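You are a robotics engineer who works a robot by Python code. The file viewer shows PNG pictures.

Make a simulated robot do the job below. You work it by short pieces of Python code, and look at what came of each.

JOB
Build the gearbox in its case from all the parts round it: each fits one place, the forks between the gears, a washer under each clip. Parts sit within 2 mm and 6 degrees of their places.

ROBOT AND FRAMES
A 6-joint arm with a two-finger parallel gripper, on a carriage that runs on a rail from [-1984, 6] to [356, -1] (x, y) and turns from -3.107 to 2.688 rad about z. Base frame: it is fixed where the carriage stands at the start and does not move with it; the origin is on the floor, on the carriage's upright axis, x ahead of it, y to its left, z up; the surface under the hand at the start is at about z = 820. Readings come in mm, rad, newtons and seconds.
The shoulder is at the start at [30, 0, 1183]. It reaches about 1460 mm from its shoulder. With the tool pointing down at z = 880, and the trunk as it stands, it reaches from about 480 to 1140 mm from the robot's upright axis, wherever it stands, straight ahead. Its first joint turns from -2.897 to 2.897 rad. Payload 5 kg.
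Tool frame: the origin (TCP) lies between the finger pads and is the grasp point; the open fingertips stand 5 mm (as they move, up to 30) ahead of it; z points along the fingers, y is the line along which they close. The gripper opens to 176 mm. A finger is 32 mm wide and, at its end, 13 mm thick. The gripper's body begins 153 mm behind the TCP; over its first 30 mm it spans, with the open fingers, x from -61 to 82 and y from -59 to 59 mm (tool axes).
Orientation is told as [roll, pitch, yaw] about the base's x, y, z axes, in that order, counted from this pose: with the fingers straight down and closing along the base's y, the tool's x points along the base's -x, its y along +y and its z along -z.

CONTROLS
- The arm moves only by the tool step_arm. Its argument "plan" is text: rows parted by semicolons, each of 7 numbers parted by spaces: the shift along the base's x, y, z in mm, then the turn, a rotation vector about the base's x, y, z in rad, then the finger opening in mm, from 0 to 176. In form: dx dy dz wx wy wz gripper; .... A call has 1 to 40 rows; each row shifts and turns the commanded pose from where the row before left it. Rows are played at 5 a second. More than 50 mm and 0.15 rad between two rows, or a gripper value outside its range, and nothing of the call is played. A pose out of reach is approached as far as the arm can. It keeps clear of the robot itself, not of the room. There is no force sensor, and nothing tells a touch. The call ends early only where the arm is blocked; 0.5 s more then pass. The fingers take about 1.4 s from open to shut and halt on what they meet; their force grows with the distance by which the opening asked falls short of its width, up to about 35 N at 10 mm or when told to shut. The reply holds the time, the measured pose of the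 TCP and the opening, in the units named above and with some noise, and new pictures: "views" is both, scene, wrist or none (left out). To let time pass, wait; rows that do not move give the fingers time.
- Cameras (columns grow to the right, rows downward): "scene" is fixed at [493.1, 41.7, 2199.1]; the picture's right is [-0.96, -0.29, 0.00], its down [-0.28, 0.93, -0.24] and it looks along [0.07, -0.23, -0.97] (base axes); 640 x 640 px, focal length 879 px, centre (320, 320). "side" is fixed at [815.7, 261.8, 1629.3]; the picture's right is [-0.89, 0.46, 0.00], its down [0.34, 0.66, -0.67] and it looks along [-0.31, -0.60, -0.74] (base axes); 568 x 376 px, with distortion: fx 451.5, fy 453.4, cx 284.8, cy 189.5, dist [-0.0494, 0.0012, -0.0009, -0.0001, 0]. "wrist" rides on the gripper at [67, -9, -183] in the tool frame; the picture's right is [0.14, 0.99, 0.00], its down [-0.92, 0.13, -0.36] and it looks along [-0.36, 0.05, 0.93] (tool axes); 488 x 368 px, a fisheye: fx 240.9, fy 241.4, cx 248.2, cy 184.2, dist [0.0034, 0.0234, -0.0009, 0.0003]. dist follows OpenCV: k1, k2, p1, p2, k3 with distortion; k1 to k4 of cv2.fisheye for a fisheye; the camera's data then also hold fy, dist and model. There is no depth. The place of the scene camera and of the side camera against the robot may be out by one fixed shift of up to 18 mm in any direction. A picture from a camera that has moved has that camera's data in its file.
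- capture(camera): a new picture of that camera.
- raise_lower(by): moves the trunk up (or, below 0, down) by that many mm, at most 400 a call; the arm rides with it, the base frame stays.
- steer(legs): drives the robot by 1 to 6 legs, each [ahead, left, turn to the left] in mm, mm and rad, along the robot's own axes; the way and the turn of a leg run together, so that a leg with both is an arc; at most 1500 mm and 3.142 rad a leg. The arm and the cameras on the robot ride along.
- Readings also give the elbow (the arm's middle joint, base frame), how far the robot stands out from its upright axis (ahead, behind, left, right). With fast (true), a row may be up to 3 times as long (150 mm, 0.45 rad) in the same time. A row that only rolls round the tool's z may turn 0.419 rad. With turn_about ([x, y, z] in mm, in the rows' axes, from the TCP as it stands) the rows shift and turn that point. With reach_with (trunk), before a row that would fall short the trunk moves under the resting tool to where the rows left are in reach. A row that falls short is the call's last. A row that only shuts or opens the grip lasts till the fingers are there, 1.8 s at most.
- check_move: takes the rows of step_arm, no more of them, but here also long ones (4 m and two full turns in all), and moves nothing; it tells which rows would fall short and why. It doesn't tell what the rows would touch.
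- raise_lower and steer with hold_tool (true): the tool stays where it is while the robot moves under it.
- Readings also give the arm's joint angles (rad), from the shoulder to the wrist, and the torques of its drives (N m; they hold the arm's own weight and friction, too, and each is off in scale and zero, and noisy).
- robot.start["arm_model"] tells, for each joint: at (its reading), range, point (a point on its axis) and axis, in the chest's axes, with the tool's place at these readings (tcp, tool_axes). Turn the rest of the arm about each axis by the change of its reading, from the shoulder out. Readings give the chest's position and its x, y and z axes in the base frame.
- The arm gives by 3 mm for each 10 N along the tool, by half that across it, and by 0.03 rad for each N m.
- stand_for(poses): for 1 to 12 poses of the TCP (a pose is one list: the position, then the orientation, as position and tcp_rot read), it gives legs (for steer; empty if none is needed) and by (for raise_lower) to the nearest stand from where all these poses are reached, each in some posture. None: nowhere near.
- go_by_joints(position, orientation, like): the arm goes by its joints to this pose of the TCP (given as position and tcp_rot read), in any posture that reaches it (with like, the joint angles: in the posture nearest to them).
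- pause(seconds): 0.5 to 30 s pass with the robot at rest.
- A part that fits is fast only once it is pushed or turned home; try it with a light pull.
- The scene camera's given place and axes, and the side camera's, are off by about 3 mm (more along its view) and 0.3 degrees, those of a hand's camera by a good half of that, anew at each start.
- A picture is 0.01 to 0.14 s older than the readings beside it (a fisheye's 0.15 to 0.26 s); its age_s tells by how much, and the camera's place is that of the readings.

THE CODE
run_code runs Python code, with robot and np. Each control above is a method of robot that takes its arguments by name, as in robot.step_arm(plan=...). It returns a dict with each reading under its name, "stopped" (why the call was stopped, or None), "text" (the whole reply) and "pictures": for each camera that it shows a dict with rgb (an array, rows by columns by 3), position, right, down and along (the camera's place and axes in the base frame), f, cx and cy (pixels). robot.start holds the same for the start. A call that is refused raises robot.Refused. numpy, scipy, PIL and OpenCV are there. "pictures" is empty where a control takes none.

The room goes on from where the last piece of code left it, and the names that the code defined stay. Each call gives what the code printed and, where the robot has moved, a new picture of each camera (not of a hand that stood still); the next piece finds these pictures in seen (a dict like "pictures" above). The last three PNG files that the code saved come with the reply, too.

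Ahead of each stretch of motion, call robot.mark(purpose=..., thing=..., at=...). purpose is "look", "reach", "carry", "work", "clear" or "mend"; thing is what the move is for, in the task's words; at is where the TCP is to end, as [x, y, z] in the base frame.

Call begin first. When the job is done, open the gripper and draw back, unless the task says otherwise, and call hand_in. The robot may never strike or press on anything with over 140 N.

Request:
begin()

```text
The code runs in /workdir/runs/start0.
time: 0.0
position: [524.4, -544.6, 1112.2]
tcp_rot: [-0.001, -0.001, 0.0]
width: 175.9
joint angles: [0.833, 0.511, 0.0, 1.796, 0.0, 0.834, -0.833]
joint torques: [-3.34, -56.86, -1.22, -19.59, 0.14, 0.14, 0.27]
elbow: [270.9, -264.9, 1726.2]
trunk travel left (down, up): [-150.0, 200.0]
robot x, y, heading: [3.0, -2.2, -0.006]
stands out: [596.0, 2214.0, 337.0, 665.0]
chest position: [0.1, 1.1, 1182.0]
chest axes: [[1.0, 0.0, 0.0], [0.0, 1.0, 0.0], [0.0, 0.0, 1.0]]
at 0 s; pictures: scene, wrist, side
```

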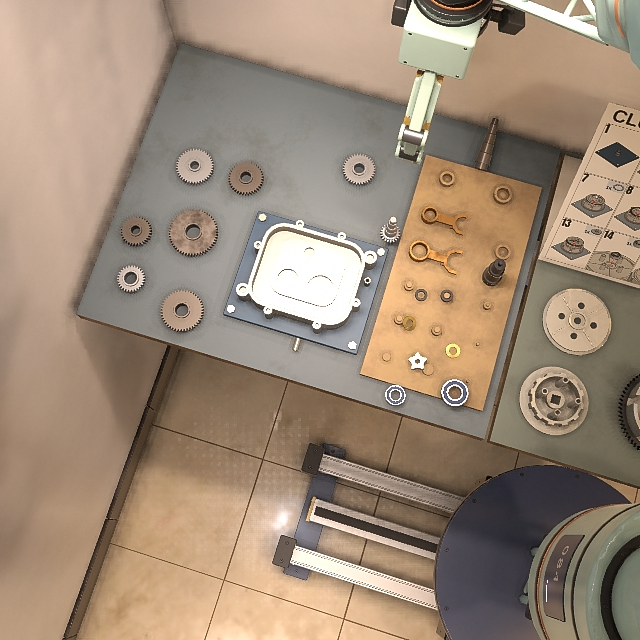

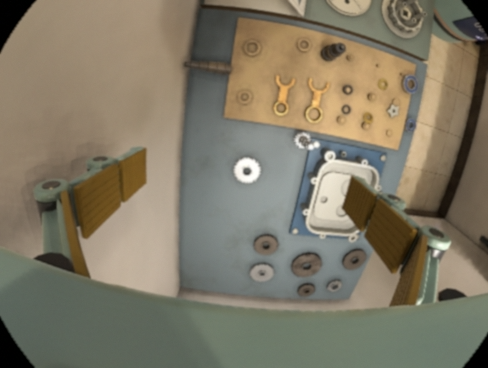

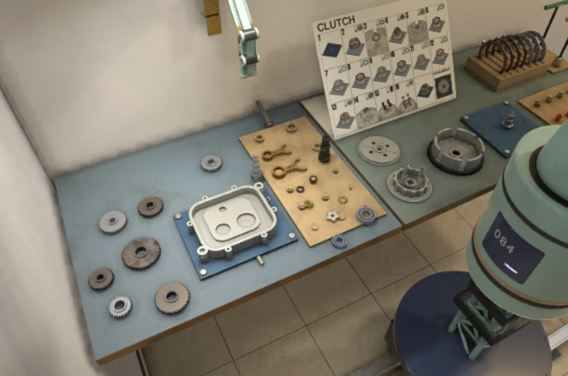

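```python
import numpy as np, cv2, os
from PIL import Image
print(os.getcwd(), os.listdir('.'))
s=robot.start
for k,v in s.items():
    if k not in('pictures',): print(k, v)
for c,p in s['pictures'].items():
    print(c,{k:v for k,v in p.items() if k!='rgb'})
def crop(img,x0,y0,x1,y1,z,name):
    im=Image.fromarray(img[y0:y1,x0:x1]).resize(((x1-x0)*z,(y1-y0)*z),Image.BICUBIC); im.save(name)
sc=s['pictures']['scene']['rgb']
crop(sc,340,100,560,430,4,'a.png')
crop(sc,100,130,400,370,4,'b.png')
crop(s['pictures']['side']['rgb'],70,90,400,340,4,'c.png')
```

```text
/workdir/runs/start0 ['now.json', '.link', '.new', '.mark', '.shown', 'printed.txt', 'pics']
stopped None
text time: 0.0
position: [524.4, -544.6, 1112.2]
tcp_rot: [-0.001, -0.001, 0.0]
width: 175.9
joint angles: [0.833, 0.511, 0.0, 1.796, 0.0, 0.834, -0.833]
joint torques: [-3.34, -56.86, -1.22, -19.59, 0.14, 0.14, 0.27]
elbow: [270.9, -264.9, 1726.2]
trunk travel left (down, up): [-150.0, 200.0]
robot x, y, heading: [3.0, -2.2, -0.006]
stands out: [596.0, 2214.0, 337.0, 665.0]
chest position: [0.1, 1.1, 1182.0]
chest axes: [[1.0, 0.0, 0.0], [0.0, 1.0, 0.0], [0.0, 0.0, 1.0]]
time 0.0
position [524.4, -544.6, 1112.2]
tcp_rot [-0.001, -0.001, 0.0]
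width 175.9
joint angles [0.833, 0.511, 0.0, 1.796, 0.0, 0.834, -0.833]
joint torques [-3.34, -56.86, -1.22, -19.59, 0.14, 0.14, 0.27]
elbow [270.9, -264.9, 1726.2]
trunk travel left (down, up) [-150.0, 200.0]
robot x, y, heading [3.0, -2.2, -0.006]
stands out [596.0, 2214.0, 337.0, 665.0]
chest position [0.1, 1.1, 1182.0]
chest axes [[1.0, 0.0, 0.0], [0.0, 1.0, 0.0], [0.0, 0.0, 1.0]]
arm_model {'at': [0.83305, 0.51156, 0.0, 1.79525, 0.0, 0.83462, -0.83305], 'range': [[-2.86234, 2.86234], [-1.46608, 2.05949], [0.0, 0.0], [0.03491, 2.56563], [-2.86234, 2.86234], [-2.00713, 2.00713], [-3.00197, 3.00197]], 'point': [[30.0, 0.0, -178.0], [30.0, 0.0, 0.0], [94.2, -70.6, 169.9], [270.3, -264.4, 544.4], [365.7, -369.3, 476.7], [525.1, -544.7, 261.9], [525.1, -544.7, 191.9]], 'axis': [[0.0, 0.0, -1.0], [0.74, 0.6726, 0.0], [0.0, 0.0, 0.0], [0.74, 0.6726, 0.0], [0.4985, -0.5484, -0.6714], [0.7399, 0.6727, -0.0001], [0.0, -0.0001, -1.0]], 'slides': [False, False, False, False, False, False, False], 'tcp': [525.1, -544.7, -71.1], 'tool_axes': [[-1.0, -0.0001, 0.0], [-0.0001, 1.0, -0.0001], [0.0, -0.0001, -1.0]]}
scene {'position': array([ 493.1,   41.7, 2199.1]), 'right': array([-0.9565, -0.2919,  0.    ]), 'down': array([-0.2834,  0.9286, -0.2396]), 'along': array([ 0.0699, -0.2292, -0.9709]), 'f': 879.2, 'cx': 320.0, 'cy': 320.0, 'age_s': 0.053}
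wrist {'position': array([ 456.7, -553. , 1294.4]), 'right': array([-1.388e-01,  9.903e-01, -2.000e-04]), 'down': array([0.9228, 0.1294, 0.3631]), 'along': array([ 0.3596,  0.0502, -0.9317]), 'f': 240.9, 'cx': 248.2, 'cy': 184.2, 'fy': 241.4, 'dist': array([ 0.0034,  0.0234, -0.0009,  0.0003]), 'model': 'fisheye', 'age_s': 0.192}
side {'position': array([ 815.7,  261.8, 1629.3]), 'right': array([-0.8903,  0.4553,  0.    ]), 'down': array([ 0.3365,  0.6579, -0.6738]), 'along': array([-0.3068, -0.5999, -0.7389]), 'f': 451.5, 'cx': 284.8, 'cy': 189.5, 'fy': 453.4, 'dist': array([-0.0494,  0.0012, -0.0009, -0.0001,  0.    ]), 'model': 'radial', 'age_s': 0.034}
at 0 s; pictures: a.png, b.png, c.png
```

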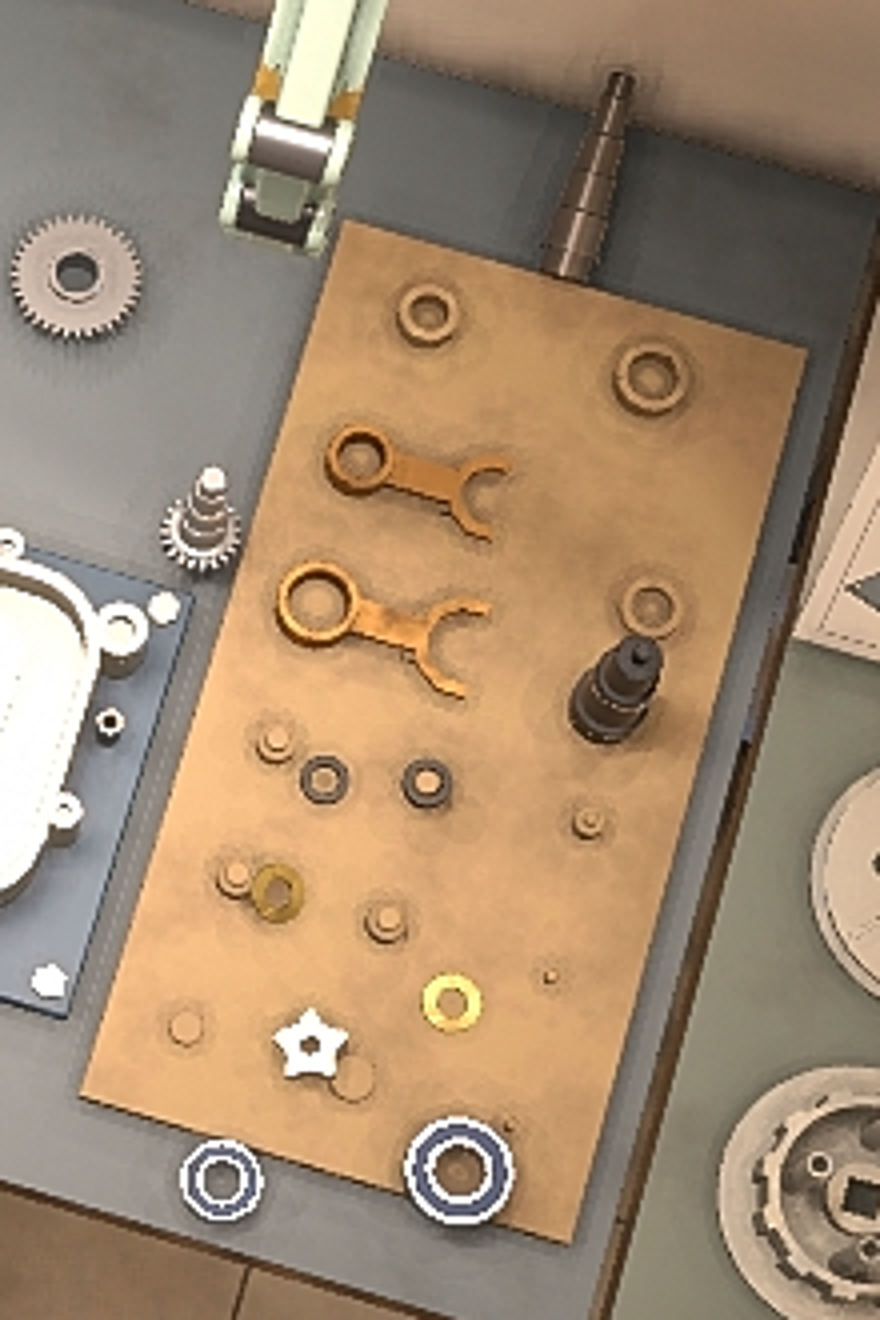

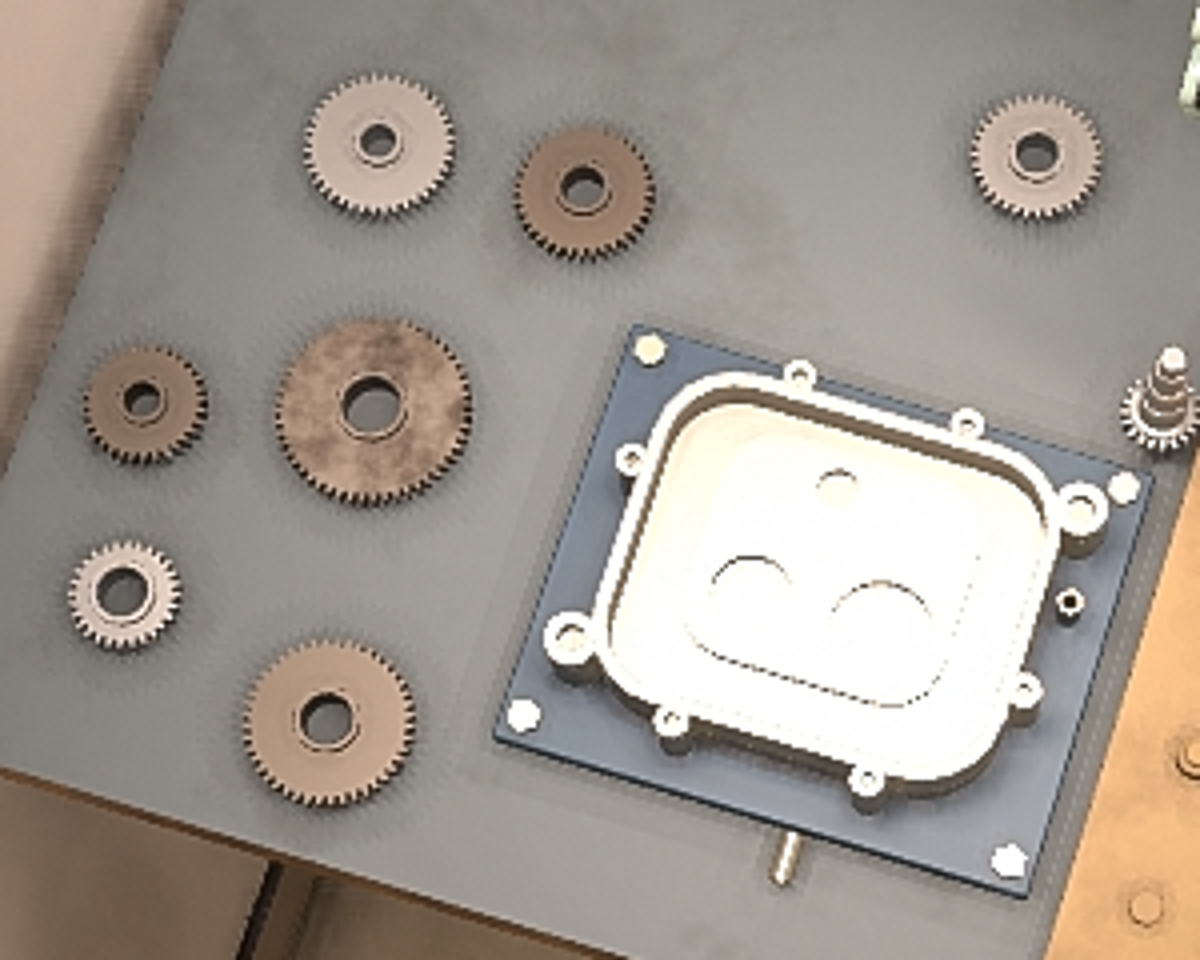

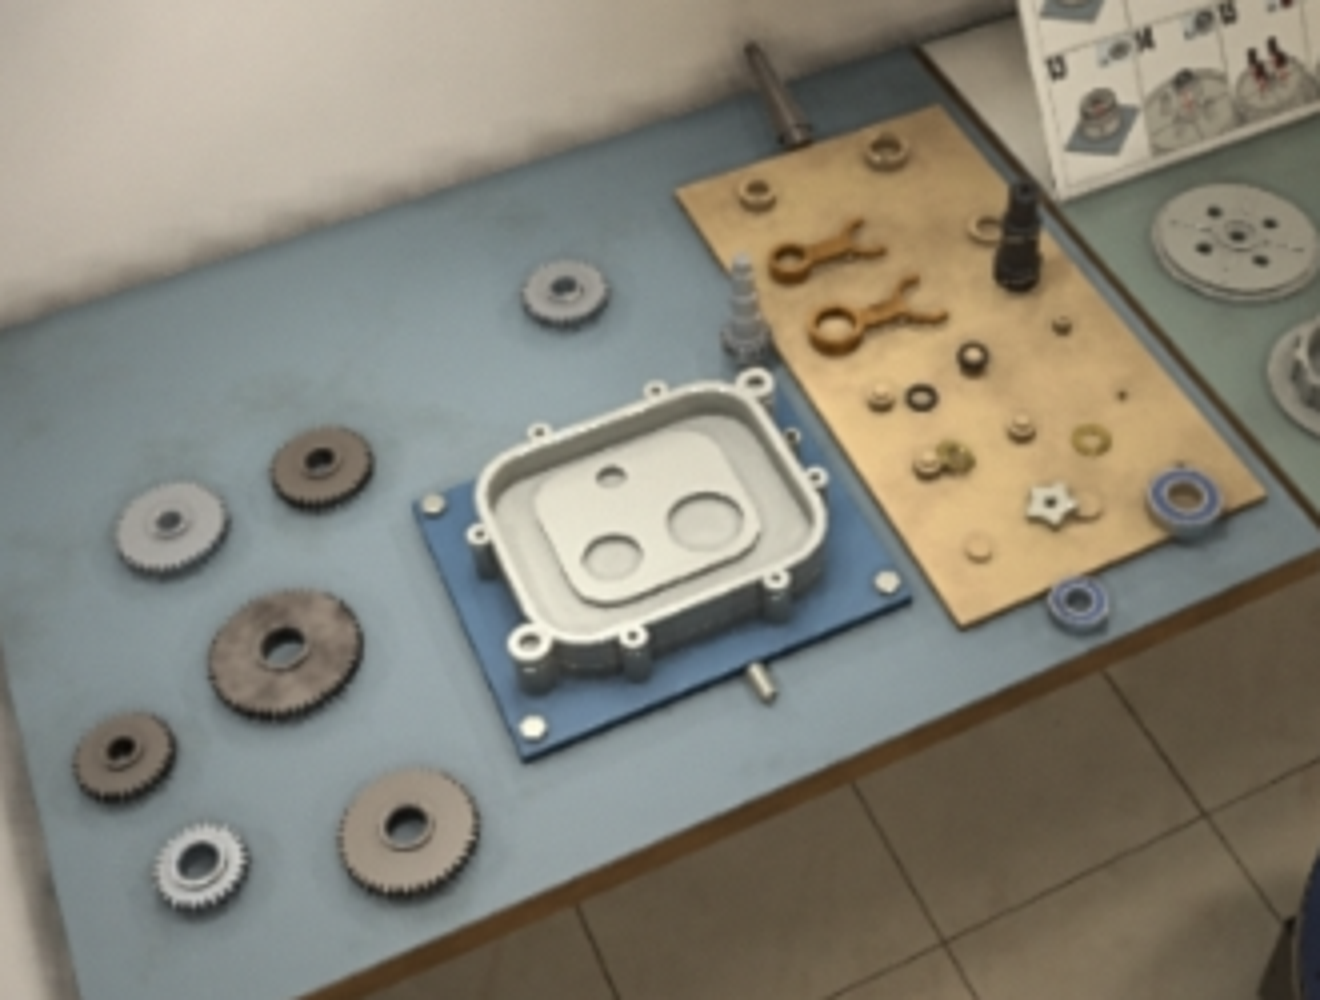

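```python
import time
print(os.listdir('pics'))
lib = r'''
import numpy as np, cv2, pickle, os
from PIL import Image, ImageDraw
from scipy.spatial.transform import Rotation as Rot
def camR(c): 
    R=np.array([c['right'],c['down'],c['along']],float)
    u,s,vt=np.linalg.svd(R); return u@vt
def proj(c,P):
    P=np.asarray(P,float); sh=P.shape[:-1]; P=P.reshape(-1,3)
    q=(P-np.asarray(c['position']))@camR(c).T
    m=c.get('model'); fx=c['f']; fy=c.get('fy',fx)
    if m=='fisheye':
        r=np.hypot(q[:,0],q[:,1])+1e-12; th=np.arctan2(r,q[:,2]); k=c['dist']
        td=th*(1+k[0]*th**2+k[1]*th**4+k[2]*th**6+k[3]*th**8)
        x=q[:,0]/r*td; y=q[:,1]/r*td
    else:
        x=q[:,0]/q[:,2]; y=q[:,1]/q[:,2]
        if m=='radial':
            k1,k2,p1,p2,k3=c['dist']; r2=x*x+y*y; d=1+k1*r2+k2*r2**2+k3*r2**3
            x,y=x*d+2*p1*x*y+p2*(r2+2*x*x), y*d+p1*(r2+2*y*y)+2*p2*x*y
    return np.stack([fx*x+c['cx'],fy*y+c['cy']],-1).reshape(sh+(2,))
def ray(c,uv):
    uv=np.asarray(uv,float); sh=uv.shape[:-1]; uv=uv.reshape(-1,2)
    fx=c['f']; fy=c.get('fy',fx); m=c.get('model')
    x=(uv[:,0]-c['cx'])/fx; y=(uv[:,1]-c['cy'])/fy
    if m=='fisheye':
        td=np.hypot(x,y)+1e-12; th=td.copy(); k=c['dist']
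        for i in range(12):
            f=th*(1+k[0]*th**2+k[1]*th**4+k[2]*th**6+k[3]*th**8)-td
            th-=f/(1+3*k[0]*th**2+5*k[1]*th**4+7*k[2]*th**6+9*k[3]*th**8)
        d=np.stack([x/td*np.sin(th),y/td*np.sin(th),np.cos(th)],-1)
    else:
        if m=='radial':
            k1,k2,p1,p2,k3=c['dist']; x0,y0=x.copy(),y.copy()
            for i in range(12):
                r2=x*x+y*y; dd=1+k1*r2+k2*r2**2+k3*r2**3
                x,y=(x0-2*p1*x*y-p2*(r2+2*x*x))/dd,(y0-p1*(r2+2*y*y)-2*p2*x*y)/dd
        d=np.stack([x,y,np.ones_like(x)],-1); d/=np.linalg.norm(d,axis=1)[:,None]
    return (d@camR(c)).reshape(sh+(3,))
def onz(c,uv,z):
    d=ray(c,uv); p=np.asarray(c['position']); t=(z-p[2])/d[...,2]
    return p+d*t[...,None]
def tri(obs):
    A=np.zeros((3,3)); b=np.zeros(3)
    for c,uv in obs:
        d=ray(c,uv); M=np.eye(3)-np.outer(d,d); A+=M; b+=M@np.asarray(c['position'])
    P=np.linalg.solve(A,b)
    return P,[np.round(proj(c,P)-np.array(uv),2) for c,uv in obs]
def samp(c,P,interp=cv2.INTER_CUBIC):
    uv=proj(c,P).astype(np.float32)
    return cv2.remap(np.asarray(c['rgb'],np.float32),uv[...,0],uv[...,1],interp)
def u8(a): return np.clip(a,0,255).astype(np.uint8)
def zoom(c,x0,y0,x1,y1,z,name=None,gain=1,grid=0,gamma=1):
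    im=np.asarray(c['rgb'] if isinstance(c,dict) else c,np.float32)
    xs=x0+(np.arange(int((x1-x0)*z))+.5)/z; ys=y0+(np.arange(int((y1-y0)*z))+.5)/z
    X,Y=np.meshgrid(xs,ys)
    o=cv2.remap(im,X.astype(np.float32),Y.astype(np.float32),cv2.INTER_CUBIC)
    o=255*(np.clip(o*gain,0,255)/255)**gamma
    I=Image.fromarray(u8(o)); d=ImageDraw.Draw(I)
    if grid:
        for x in range(int(np.ceil(x0/grid))*grid,int(x1),grid):
            d.line([((x-x0)*z,0),((x-x0)*z,8)],fill=(255,0,0)); d.text(((x-x0)*z+2,8),str(x),fill=(255,0,0))
        for y in range(int(np.ceil(y0/grid))*grid,int(y1),grid):
            d.line([(0,(y-y0)*z),(8,(y-y0)*z)],fill=(255,0,0)); d.text((10,(y-y0)*z-5),str(y),fill=(255,0,0))
    if name: I.save(name)
    return I
def hcat(L,name=None):
    I=Image.new('RGB',(sum(i.width+4 for i in L),max(i.height for i in L))); x=0
    for i in L: I.paste(i,(x,0)); x+=i.width+4
    if name: I.save(name)
    return I
def vcat(L,name=None):
    I=Image.new('RGB',(max(i.width for i in L),sum(i.height+4 for i in L))); y=0
    for i in L: I.paste(i,(0,y)); y+=i.height+4
    if name: I.save(name)
    return I
'''
open('lib.py','w').write(lib); exec(lib)
t=time.time()
r=robot.capture(camera='wrist'); print(r['text'], time.time()-t)
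def avg(cam,n=8):
    L=[robot.capture(camera=cam) for i in range(n)]
    c=dict(L[-1]['pictures'][cam]); A=np.array([l['pictures'][cam]['rgb'] for l in L],np.float32)
    c['rgb']=A.mean(0); c['sd']=A.std(0).mean()
    for k in('position','right','down','along'): c[k]=np.mean([l['pictures'][cam][k] for l in L],0)
    c['psd']=np.std([l['pictures'][cam]['position'] for l in L],0)
    c['r']={k:v for k,v in L[-1].items() if k!='pictures'}
    return c
V={}
for cam in('scene','side','wrist'):
    V[cam+'0']=avg(cam,10); print(cam,V[cam+'0']['sd'],V[cam+'0']['psd'],time.time()-t)
print(V['wrist0']['r'])
zoom(V['wrist0'],170,0,440,310,4,'a.png',grid=20)
zoom(V['side0'],230,90,400,280,6,'b.png',grid=20,gain=1.2)
zoom(V['scene0'],350,105,550,300,6,'c.png',grid=20)
```

```text
['001_scene.png', '000_scene.png', '000_wrist.json', '000_scene.json', '001_wrist.json', '001_side.png', '001_side.json', '001_wrist.png', '000_wrist.png', '000_side.json', '001_scene.json', '000_side.png']
taken 0.8276379108428955
scene 0.74160194 [0.00000000e+00 7.10542736e-15 4.54747351e-13] 5.101842403411865
side 0.7363984 [1.13686838e-13 5.68434189e-14 2.27373675e-13] 8.380554676055908
wrist 6.040922 [5.68434189e-14 0.00000000e+00 2.27373675e-13] 11.600415229797363
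{'stopped': None, 'text': 'taken', 'taken': ''}
at 0 s; pictures: a.png, b.png, c.png
```

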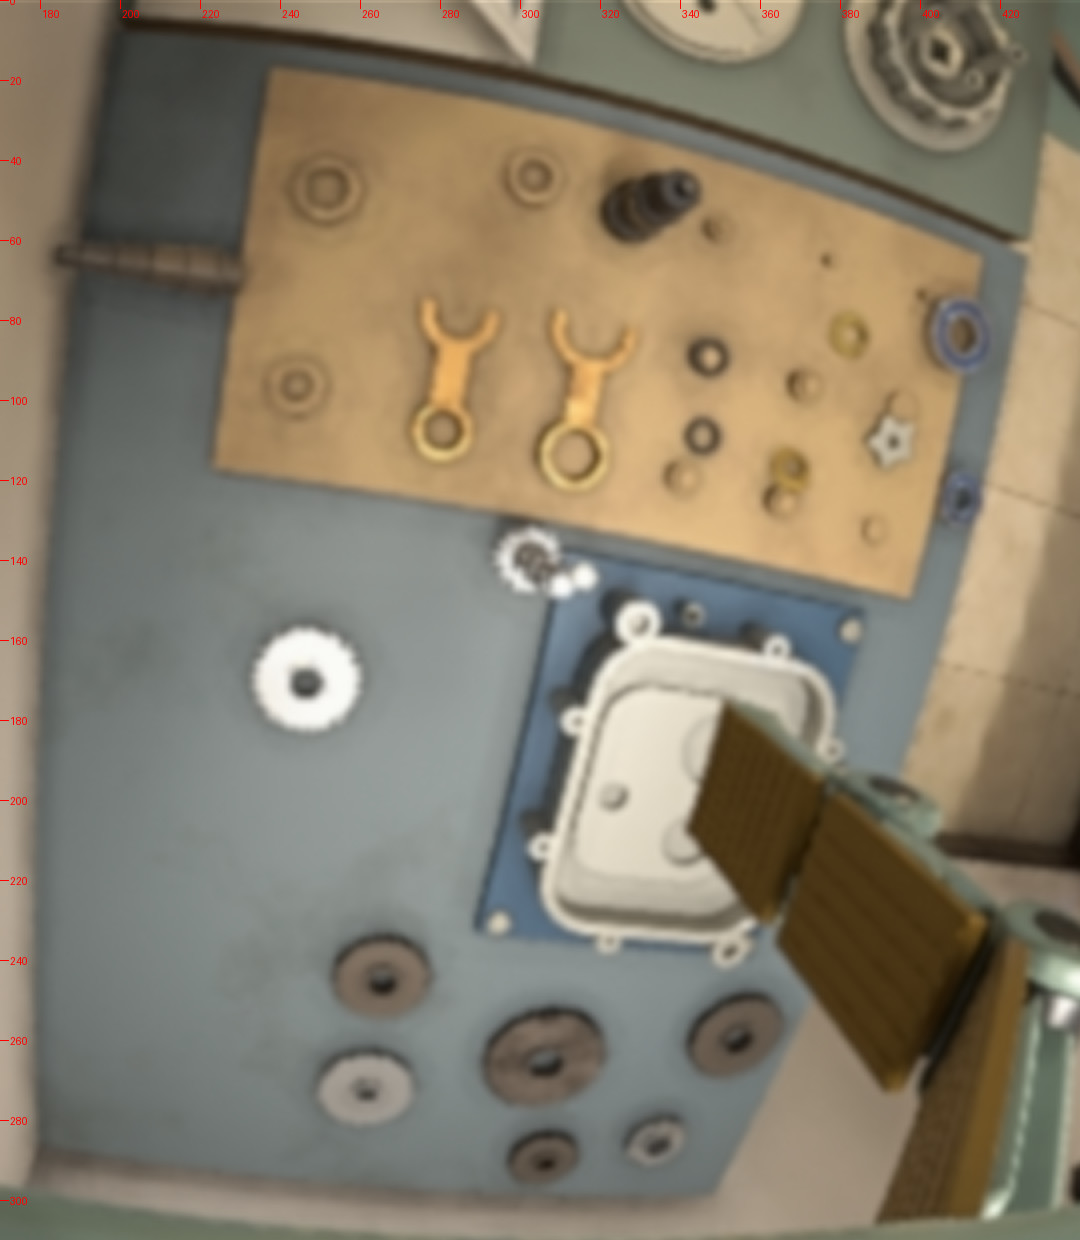

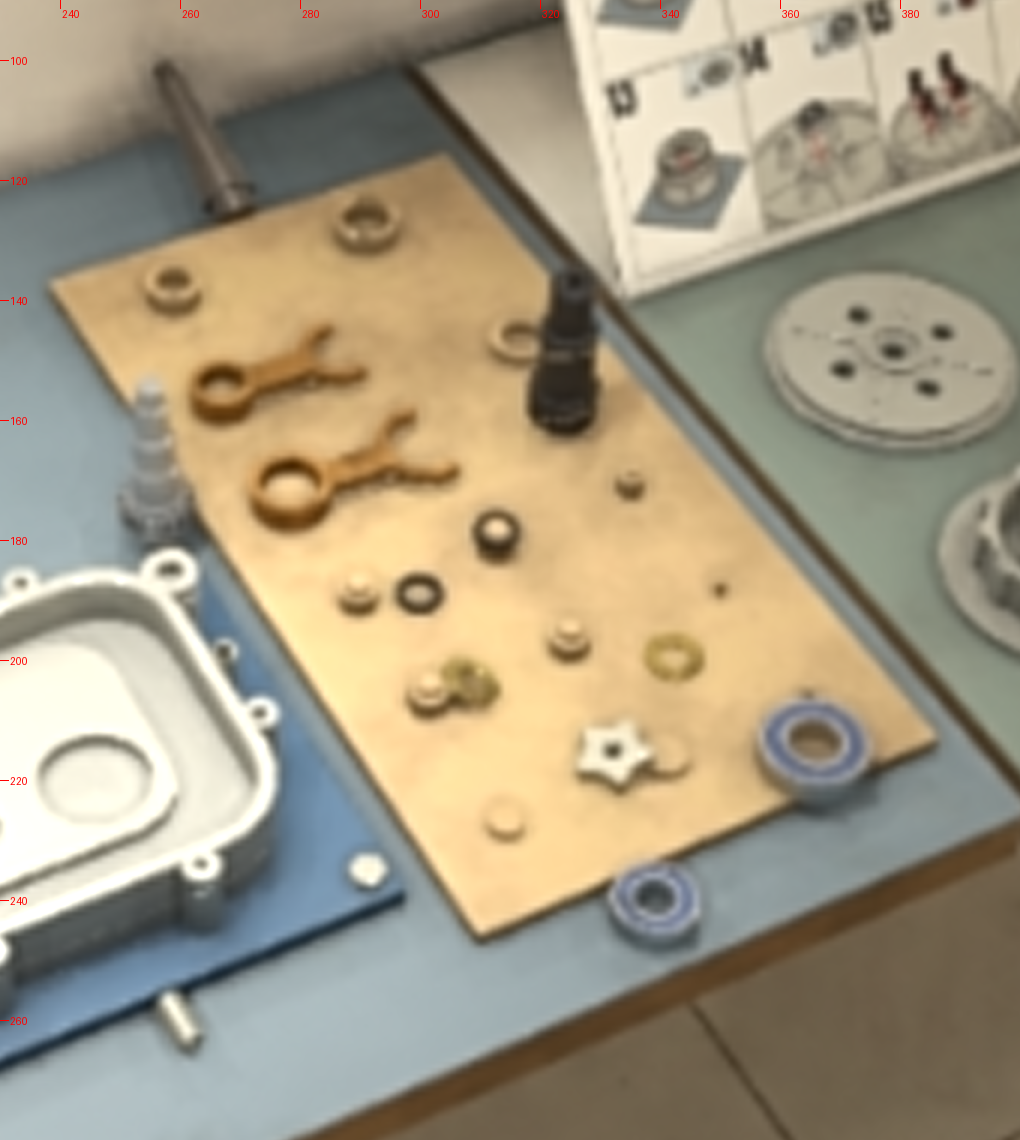

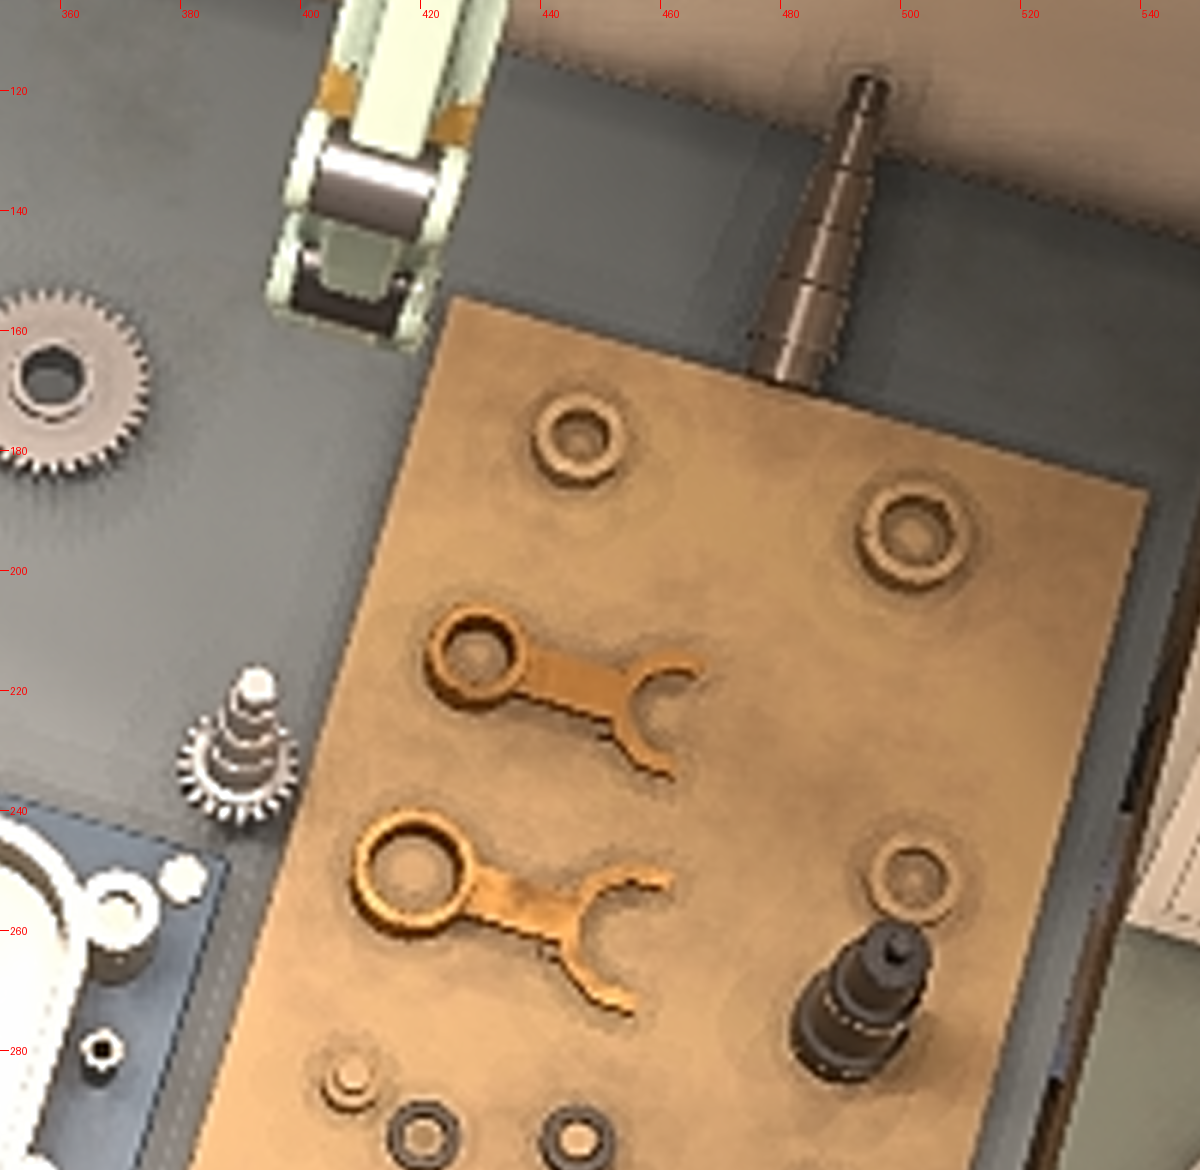

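```python
zoom(V['scene0'],350,260,520,420,7,'a.png',grid=10)
zoom(V['scene0'],210,200,400,365,6,'b.png',grid=10,gamma=2.0)
zoom(V['side0'],165,170,305,290,8,'c.png',grid=10)
```

```text
at 0 s; pictures: a.png, b.png, c.png
```

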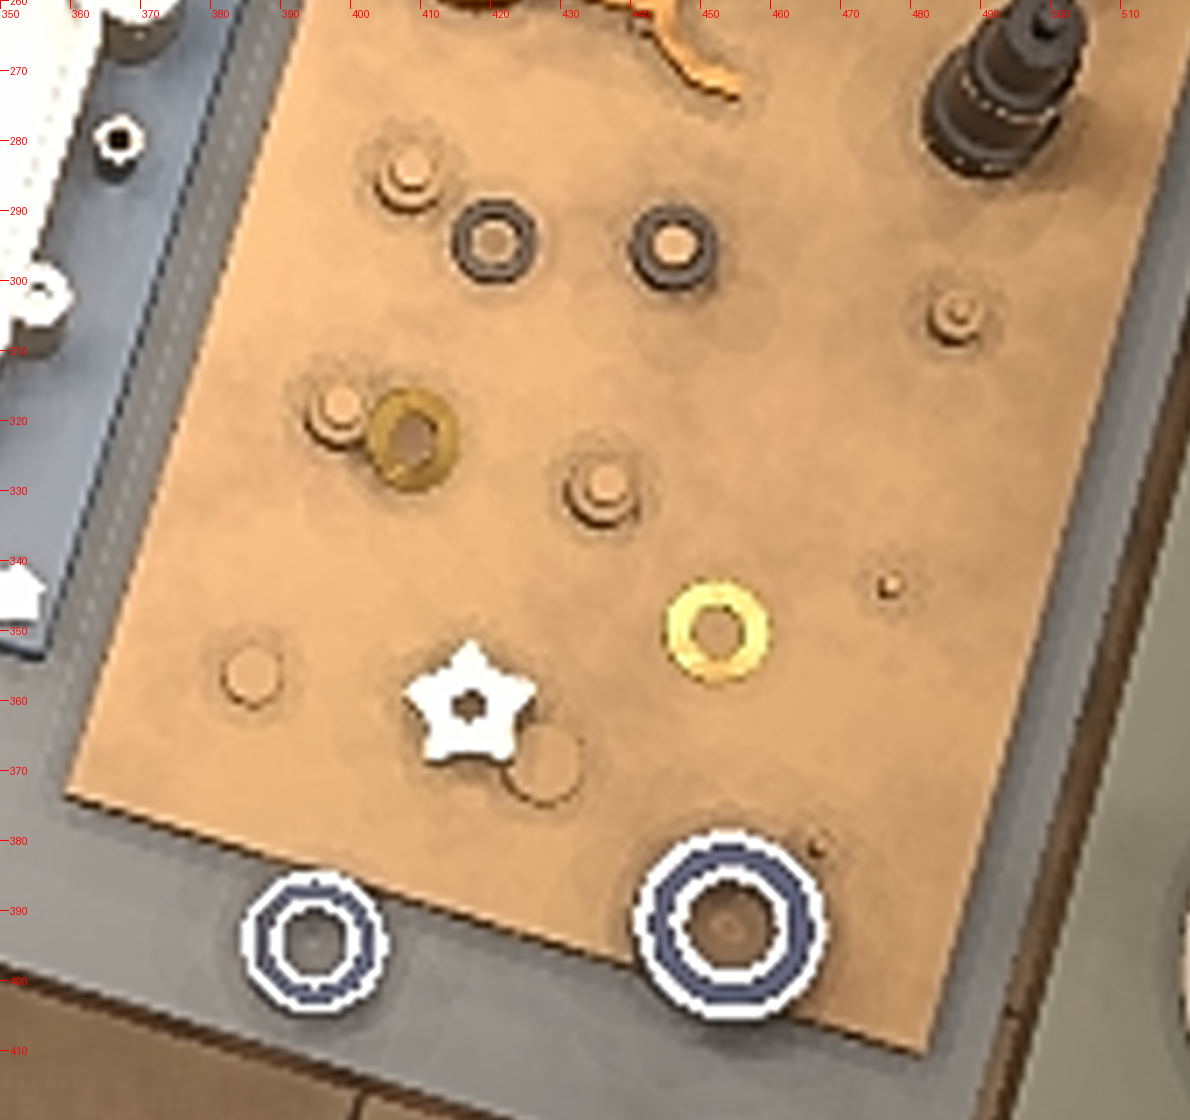

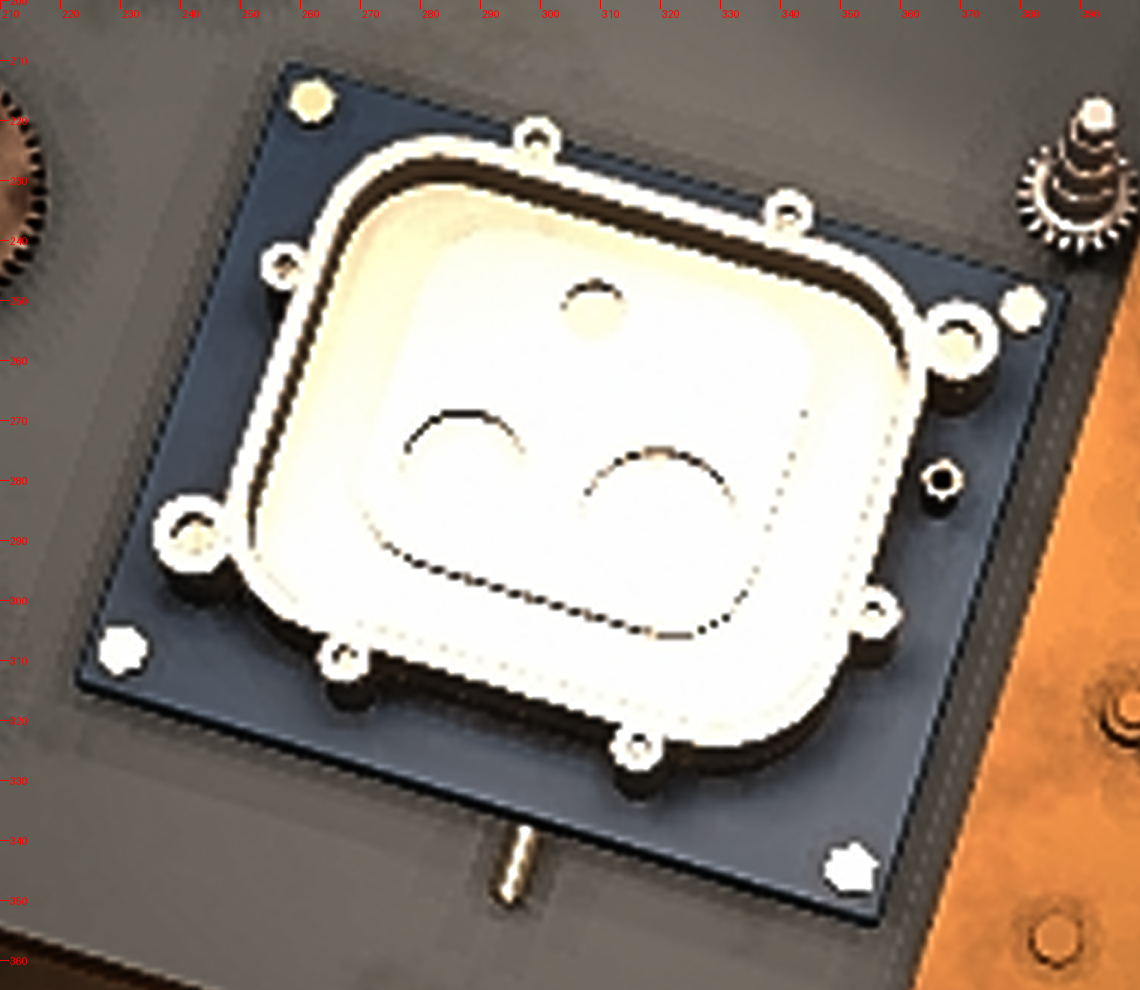

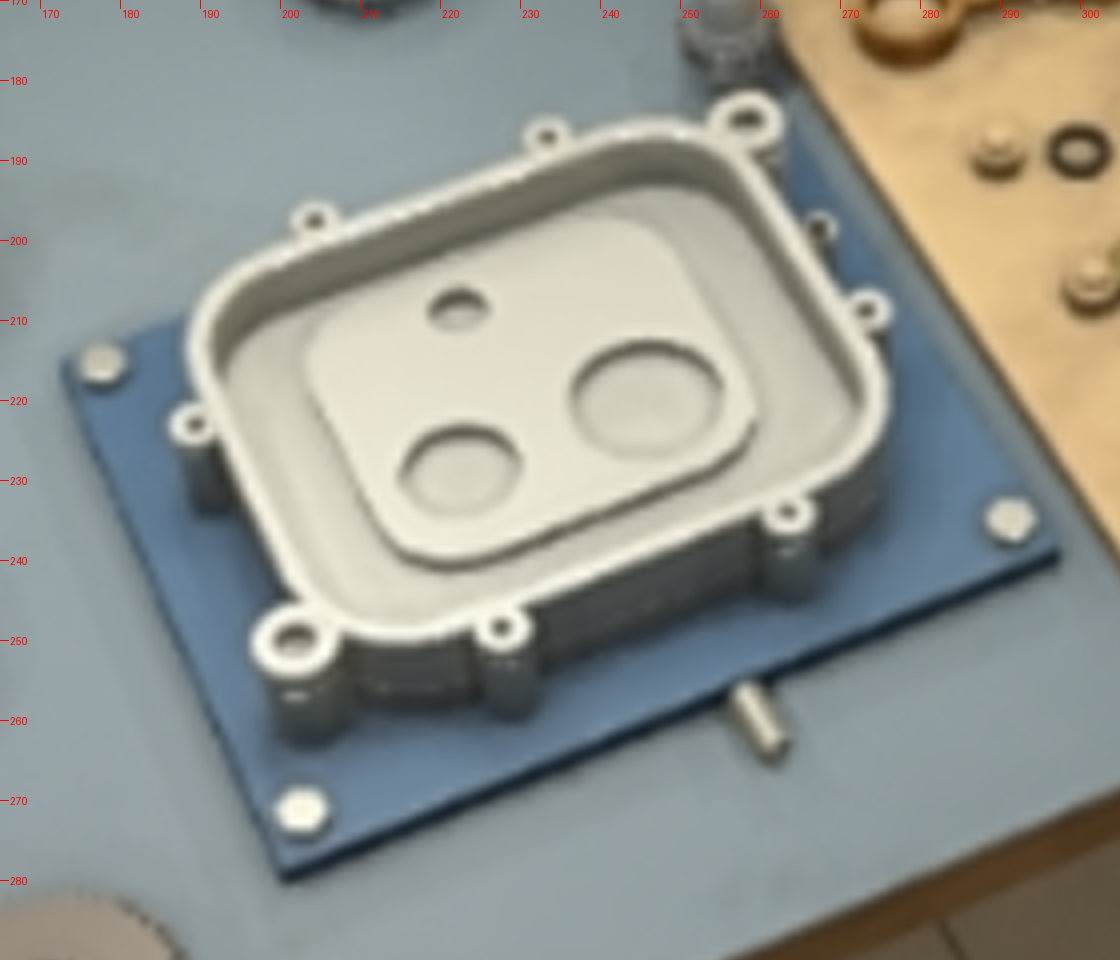

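```python
from scipy.optimize import least_squares
def cv(x0,y0,z): return lambda X,Y:(x0+X/z,y0+Y/z)
S1=cv(210,200,6);S2=cv(350,105,6);S3=cv(350,260,7);D1=cv(165,170,8);D2=cv(230,90,6);W=cv(170,0,4)
OB={'A':dict(scene0=S1(311,101),side0=D1(101,364),wrist0=W(498,922)),
'B':dict(scene0=S1(1022,308),wrist0=W(583,577)),
'C':dict(scene0=S1(122,650),side0=D1(301,810)),
'D':dict(scene0=S1(851,868),side0=D1(1010,519),wrist0=W(850,629)),
'boss1':dict(scene0=S1(957,341),side0=D1(746,121),wrist0=W(638,623)),
'boss2':dict(scene0=S1(193,533),side0=D1(295,641),wrist0=W(729,950)),
's1':dict(scene0=S1(537,140),side0=D1(315,220),wrist0=W(541,848)),
's2':dict(scene0=S1(787,213),side0=D1(548,137),wrist0=W(575,720)),
's3':dict(scene0=S1(875,611),side0=D1(866,309),wrist0=W(776,650)),
's4':dict(scene0=S1(638,748),side0=D1(788,511),wrist0=W(832,748)),
's5':dict(scene0=S1(343,658),side0=D1(501,626)),
's6':dict(scene0=S1(285,266),side0=D1(195,424),wrist0=W(608,941)),
'dowel1top':dict(scene0=S1(941,480),side0=D1(818,228),wrist0=W(692,614)),
'bc1':dict(scene0=S2(454,296),side0=D2(50,285),wrist0=W(213,468)),
'bc2':dict(scene0=S2(1148,491),side0=D2(445,152),wrist0=W(270,68)),
'bc3':dict(scene0=S3(66,793),side0=D2(480,937),wrist0=W(910,598)),
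'bc4':dict(scene0=S3(922,1053),side0=D2(938,739),wrist0=W(982,256)),
'star':dict(scene0=S3(469,707),side0=D2(613,751),wrist0=W(892,440)),
'wash1':dict(scene0=S3(717,631),side0=D2(675,657),wrist0=W(848,335)),
'wash2':dict(scene0=S3(413,439),side0=D2(469,683),wrist0=W(788,468)),
'clip1':dict(scene0=S3(494,240),side0=D2(419,592),wrist0=W(703,436)),
'clip2':dict(scene0=S3(674,246),side0=D2(497,530),wrist0=W(709,357)),
'brgL':dict(scene0=S3(729,924),side0=D2(814,741),wrist0=W(962,335)),
'brgS':dict(scene0=S3(314,942),side0=D2(655,898),wrist0=W(963,499)),
'sock1':dict(scene0=S2(579,436),side0=D2(173,283),wrist0=W(296,386)),
'sock2':dict(scene0=S2(915,531),side0=D2(366,219),wrist0=W(326,187)),
'fSring':dict(scene0=S2(477,650),side0=D2(222,385),wrist0=W(442,431)),
'fLring':dict(scene0=S2(414,869),side0=D2(291,483),wrist0=W(574,455)),
'intop':dict(scene0=S2(256,685),side0=D2(149,384),wrist0=W(561,585)),
}
def adjcam(c,dp,dr):
    c=dict(c); R=camR(c)@Rot.from_rotvec(dr).as_matrix().T
    c['right'],c['down'],c['along']=R; c['position']=np.asarray(c['position'])+dp; return c
names=list(OB)
P0=np.array([tri([(V[k],uv) for k,uv in OB[n].items()])[0] for n in names])
def cams(x):
    return dict(scene0=adjcam(V['scene0'],x[0:3]+x[3:6],x[6:9]),side0=adjcam(V['side0'],x[0:3]+x[9:12],x[12:15]),wrist0=adjcam(V['wrist0'],x[15:18],x[18:21]))
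def res(x):
    C=cams(x); P=x[21:].reshape(-1,3); r=[]
    for n,p in zip(names,P):
        for k,uv in OB[n].items(): r+=list((proj(C[k],p)-uv)/0.3)
    r+=list(x[0:3]/10)+list(x[3:6]/3)+list(x[6:9]/.004)+list(x[9:12]/3)+list(x[12:15]/.004)+list(x[15:18]/1.5)+list(x[18:21]/.003)
    return np.array(r)
sol=least_squares(res,np.r_[np.zeros(21),P0.ravel()],loss='soft_l1',x_scale='jac')
np.set_printoptions(precision=2,suppress=True,linewidth=160)
print(sol.x[:6],sol.x[6:9]*57.3,sol.x[9:12],sol.x[12:15]*57.3,sol.x[15:18],sol.x[18:21]*57.3)
C=cams(sol.x); PT=dict(zip(names,sol.x[21:].reshape(-1,3)))
for n in names: print(n,PT[n],[np.round(proj(C[k],PT[n])-uv,1) for k,uv in OB[n].items()])
for n,o in dict(tip=dict(scene0=S2(868,82),side0=D2(163,66),wrist0=W(58,256)),base=dict(scene0=S2(785,375),side0=D2(235,205),wrist0=W(240,272)),drumtop=dict(scene0=S2(897,945),side0=D2(573,278),wrist0=W(682,188))).items():
    print(n,tri([(C[k],uv) for k,uv in o.items()]))
```

```text
[-4.51  5.48 -9.79  0.68  1.48  0.88] [ 0.12 -0.17  0.01] [-1.1  -0.94 -1.69] [ 0.11  0.02 -0.03] [ 0.09 -0.11  0.16] [-0.03  0.02  0.  ]
A [ 733.15 -407.84  832.06] [array([ 0.1, -0. ]), array([0.1, 0.1]), array([-0.1,  0.2])]
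B [ 531.2  -406.79  833.29] [array([-0., -0.]), array([ 0. , -0.1])]
C [ 733.63 -245.48  833.08] [array([-0., -0.]), array([0., 0.])]
D [ 531.35 -245.2   832.35] [array([0., 0.]), array([-0., -0.]), array([-0. ,  0.1])]
boss1 [ 544.04 -383.53  862.2 ] [array([ 0.1, -0.1]), array([0.1, 0.2]), array([0. , 0.1])]
boss2 [ 720.56 -274.52  861.76] [array([0. , 0.1]), array([-0.1, -0.1]), array([-0.1,  0. ])]
s1 [ 666.99 -404.67  862.43] [array([-0.1, -0.1]), array([-0.1, -0. ]), array([ 0.2, -0.4])]
s2 [ 596.97 -404.12  862.41] [array([0.1, 0.1]), array([-0.1, -0.1]), array([-0.1,  0.1])]
s3 [ 544.19 -306.01  862.7 ] [array([-0.2,  0. ]), array([-0. , -0.1]), array([ 0. , -0.2])]
s4 [ 592.08 -253.61  861.88] [array([ 0.2, -0.2]), array([0.2, 0.3]), array([0. , 0.3])]
s5 [ 672.54 -253.57  863.61] [array([-0., -0.]), array([0., 0.])]
s6 [ 720.3  -351.65  861.93] [array([-0., -0.]), array([-0.,  0.]), array([ 0.1, -0.1])]
dowel1top [ 537.84 -349.98  847.22] [array([ 0.1, -0. ]), array([0.1, 0.1]), array([-0. ,  0.2])]
bc1 [ 506.07 -595.25  825.71] [array([-0.1,  0. ]), array([-0. , -0.1]), array([-0. , -0.1])]
bc2 [ 307.46 -594.38  827.51] [array([-0.1, -0.2]), array([0. , 0.2]), array([ 0.1, -0.1])]
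bc3 [ 507.16 -205.61  825.69] [array([-0.1,  0.2]), array([-0.1, -0.2]), array([-0.1, -0.1])]
bc4 [ 308.34 -205.13  825.47] [array([-0. ,  0.1]), array([ 0. , -0.1]), array([-0.1,  0.1])]
star [ 425.97 -249.44  835.26] [array([ 0.1, -0.1]), array([0.1, 0.1]), array([-0. ,  0.2])]
wash1 [ 376.92 -284.24  827.08] [array([-0.1,  0. ]), array([-0.2,  0. ]), array([ 0.1, -0.3])]
wash2 [ 454.83 -306.48  830.26] [array([-0.1, -0. ]), array([ 0.2, -0. ]), array([-0.1, -0. ])]
clip1 [ 449.49 -357.33  829.29] [array([-0.,  0.]), array([ 0., -0.]), array([-0.,  0.])]
clip2 [ 410.23 -365.44  837.92] [array([-0. , -0.1]), array([-0. ,  0.1]), array([ 0.1, -0.1])]
brgL [ 358.07 -218.36  837.27] [array([-0.,  0.]), array([-0.1,  0. ]), array([ 0.1, -0.1])]
brgS [ 444.73 -188.84  829.89] [array([-0. ,  0.1]), array([-0. , -0.1]), array([-0.1, -0. ])]
sock1 [ 461.75 -560.54  835.82] [array([ 0.1, -0. ]), array([0., 0.]), array([0. , 0.1])]
sock2 [ 366.48 -560.03  836.29] [array([0.1, 0. ]), array([ 0.2, -0. ]), array([-0.1,  0.4])]
fSring [ 472.19 -490.3   839.2 ] [array([-0. ,  0.2]), array([-0.2, -0.1]), array([-0. , -0.1])]
fLring [ 472.05 -425.27  839.33] [array([-0.1,  0. ]), array([-0.1, -0. ]), array([ 0. , -0.1])]
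intop [ 525.   -438.49  905.17] [array([ 0.1, -0. ]), array([0.2, 0. ]), array([-0.1,  0.2])]
tip (array([ 413.43, -673.58,  860.15]), [array([ 0.02, -0.08]), array([-0.03,  0.02]), array([ 0.07, -0.04])])
base (array([ 412.84, -594.32,  836.44]), [array([-0.34, -0.22]), array([ 0.87, -0.04]), array([-0.52,  0.74])])
drumtop (array([ 349.84, -417.47,  906.04]), [array([-0.11,  0.37]), array([-0.08, -0.16]), array([-0.15, -0.05])])
at 0 s; pictures: none, as the robot has not moved
```

```python
lib2=r'''
def rect(c,cx,cy,z,half,ppm,name=None,gain=1,gamma=1,grid=10,halfy=None):
    # view as from the scene camera: right = -x, down = +y
    halfy=halfy or half
    xs=cx+half-(np.arange(int(2*half*ppm))+.5)/ppm; ys=cy-halfy+(np.arange(int(2*halfy*ppm))+.5)/ppm
    X,Y=np.meshgrid(xs,ys); o=samp(c,np.stack([X,Y,np.full_like(X,z)],-1))
    o=255*(np.clip(o*gain,0,255)/255)**gamma
    I=Image.fromarray(u8(o)); d=ImageDraw.Draw(I)
    if grid:
        for x in range(int(np.ceil((cx-half)/grid))*grid,int(cx+half),grid):
            u=(cx+half-x)*ppm; d.line([(u,0),(u,8)],fill=(255,0,0)); d.text((u+2,8),str(x),fill=(255,0,0))
        for y in range(int(np.ceil((cy-halfy)/grid))*grid,int(cy+halfy),grid):
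            v=(y-cy+halfy)*ppm; d.line([(0,v),(8,v)],fill=(255,0,0)); d.text((10,v-5),str(y),fill=(255,0,0))
    if name: I.save(name)
    return I
def adjcam(c,dp,dr):
    c=dict(c); R=camR(c)@Rot.from_rotvec(dr).as_matrix().T
    c['right'],c['down'],c['along']=R; c['position']=np.asarray(c['position'])+dp; return c
def circ(p,r,n=72,a0=0,a1=360):
    a=np.radians(np.linspace(a0,a1,n)); return np.stack([p[0]+r*np.cos(a),p[1]+r*np.sin(a),np.full(n,p[2])],-1)
def over(c,P,half,z,curves=(),name=None,gain=1,gamma=1,grid=0):
    u=proj(c,P); x0,y0=u[0]-half,u[1]-half
    I=zoom(c,x0,y0,x0+2*half+1e-6,y0+2*half+1e-6,z,gain=gain,gamma=gamma,grid=grid); d=ImageDraw.Draw(I)
    cols=[(255,0,0),(0,255,0),(0,200,255),(255,0,255),(255,255,0)]
    for i,cu in enumerate(curves):
        q=(proj(c,cu)-[x0,y0])*z
        for a in q: d.point(tuple(a),fill=cols[i%5]); d.point((a[0]+1,a[1]),fill=cols[i%5])
    if name: I.save(name)
    return I
'''
open('lib2.py','w').write(lib2); exec(lib2)
gp=dict(g1=(193.5,231.7),g2=(182.2,310.2),g3=(195,166),g4=(246,178),g5=(359,169),g6=(136,231),g7=(131,279))
G={k:onz(C['scene0'],v,830) for k,v in gp.items()}
print(G)
L=[rect(C['scene0'],p[0],p[1],830,45,4.4) for p in G.values()]+[rect(C['scene0'],525,-438,845,45,4.4)]
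vcat([hcat(L[:3]),hcat(L[3:6]),hcat(L[6:])],'a.png')
L=[over(C['side0'],p,24,8,gain=1.3) for p in G.values()]+[over(C['side0'],[525,-438,865],24,8,gain=1.3),over(C['side0'],[350,-417,865],24,8,gamma=.6)]
vcat([hcat(L[:3]),hcat(L[3:6]),hcat(L[6:])],'b.png')
rect(C['scene0'],620,-400,821,380,1.7,'c.png',grid=50,halfy=310)
```

```text
{'g1': array([ 832.59, -351.43,  830.  ]), 'g2': array([ 806.83, -220.8 ,  830.  ]), 'g3': array([ 867.74, -461.5 ,  830.  ]), 'g4': array([ 779.76, -465.83,  830.  ]), 'g5': array([ 604.9 , -535.72,  830.  ]), 'g6': array([ 922.97, -325.21,  830.  ]), 'g7': array([ 902.91, -245.87,  830.  ])}
at 0 s; pictures: a.png, b.png, c.png
```

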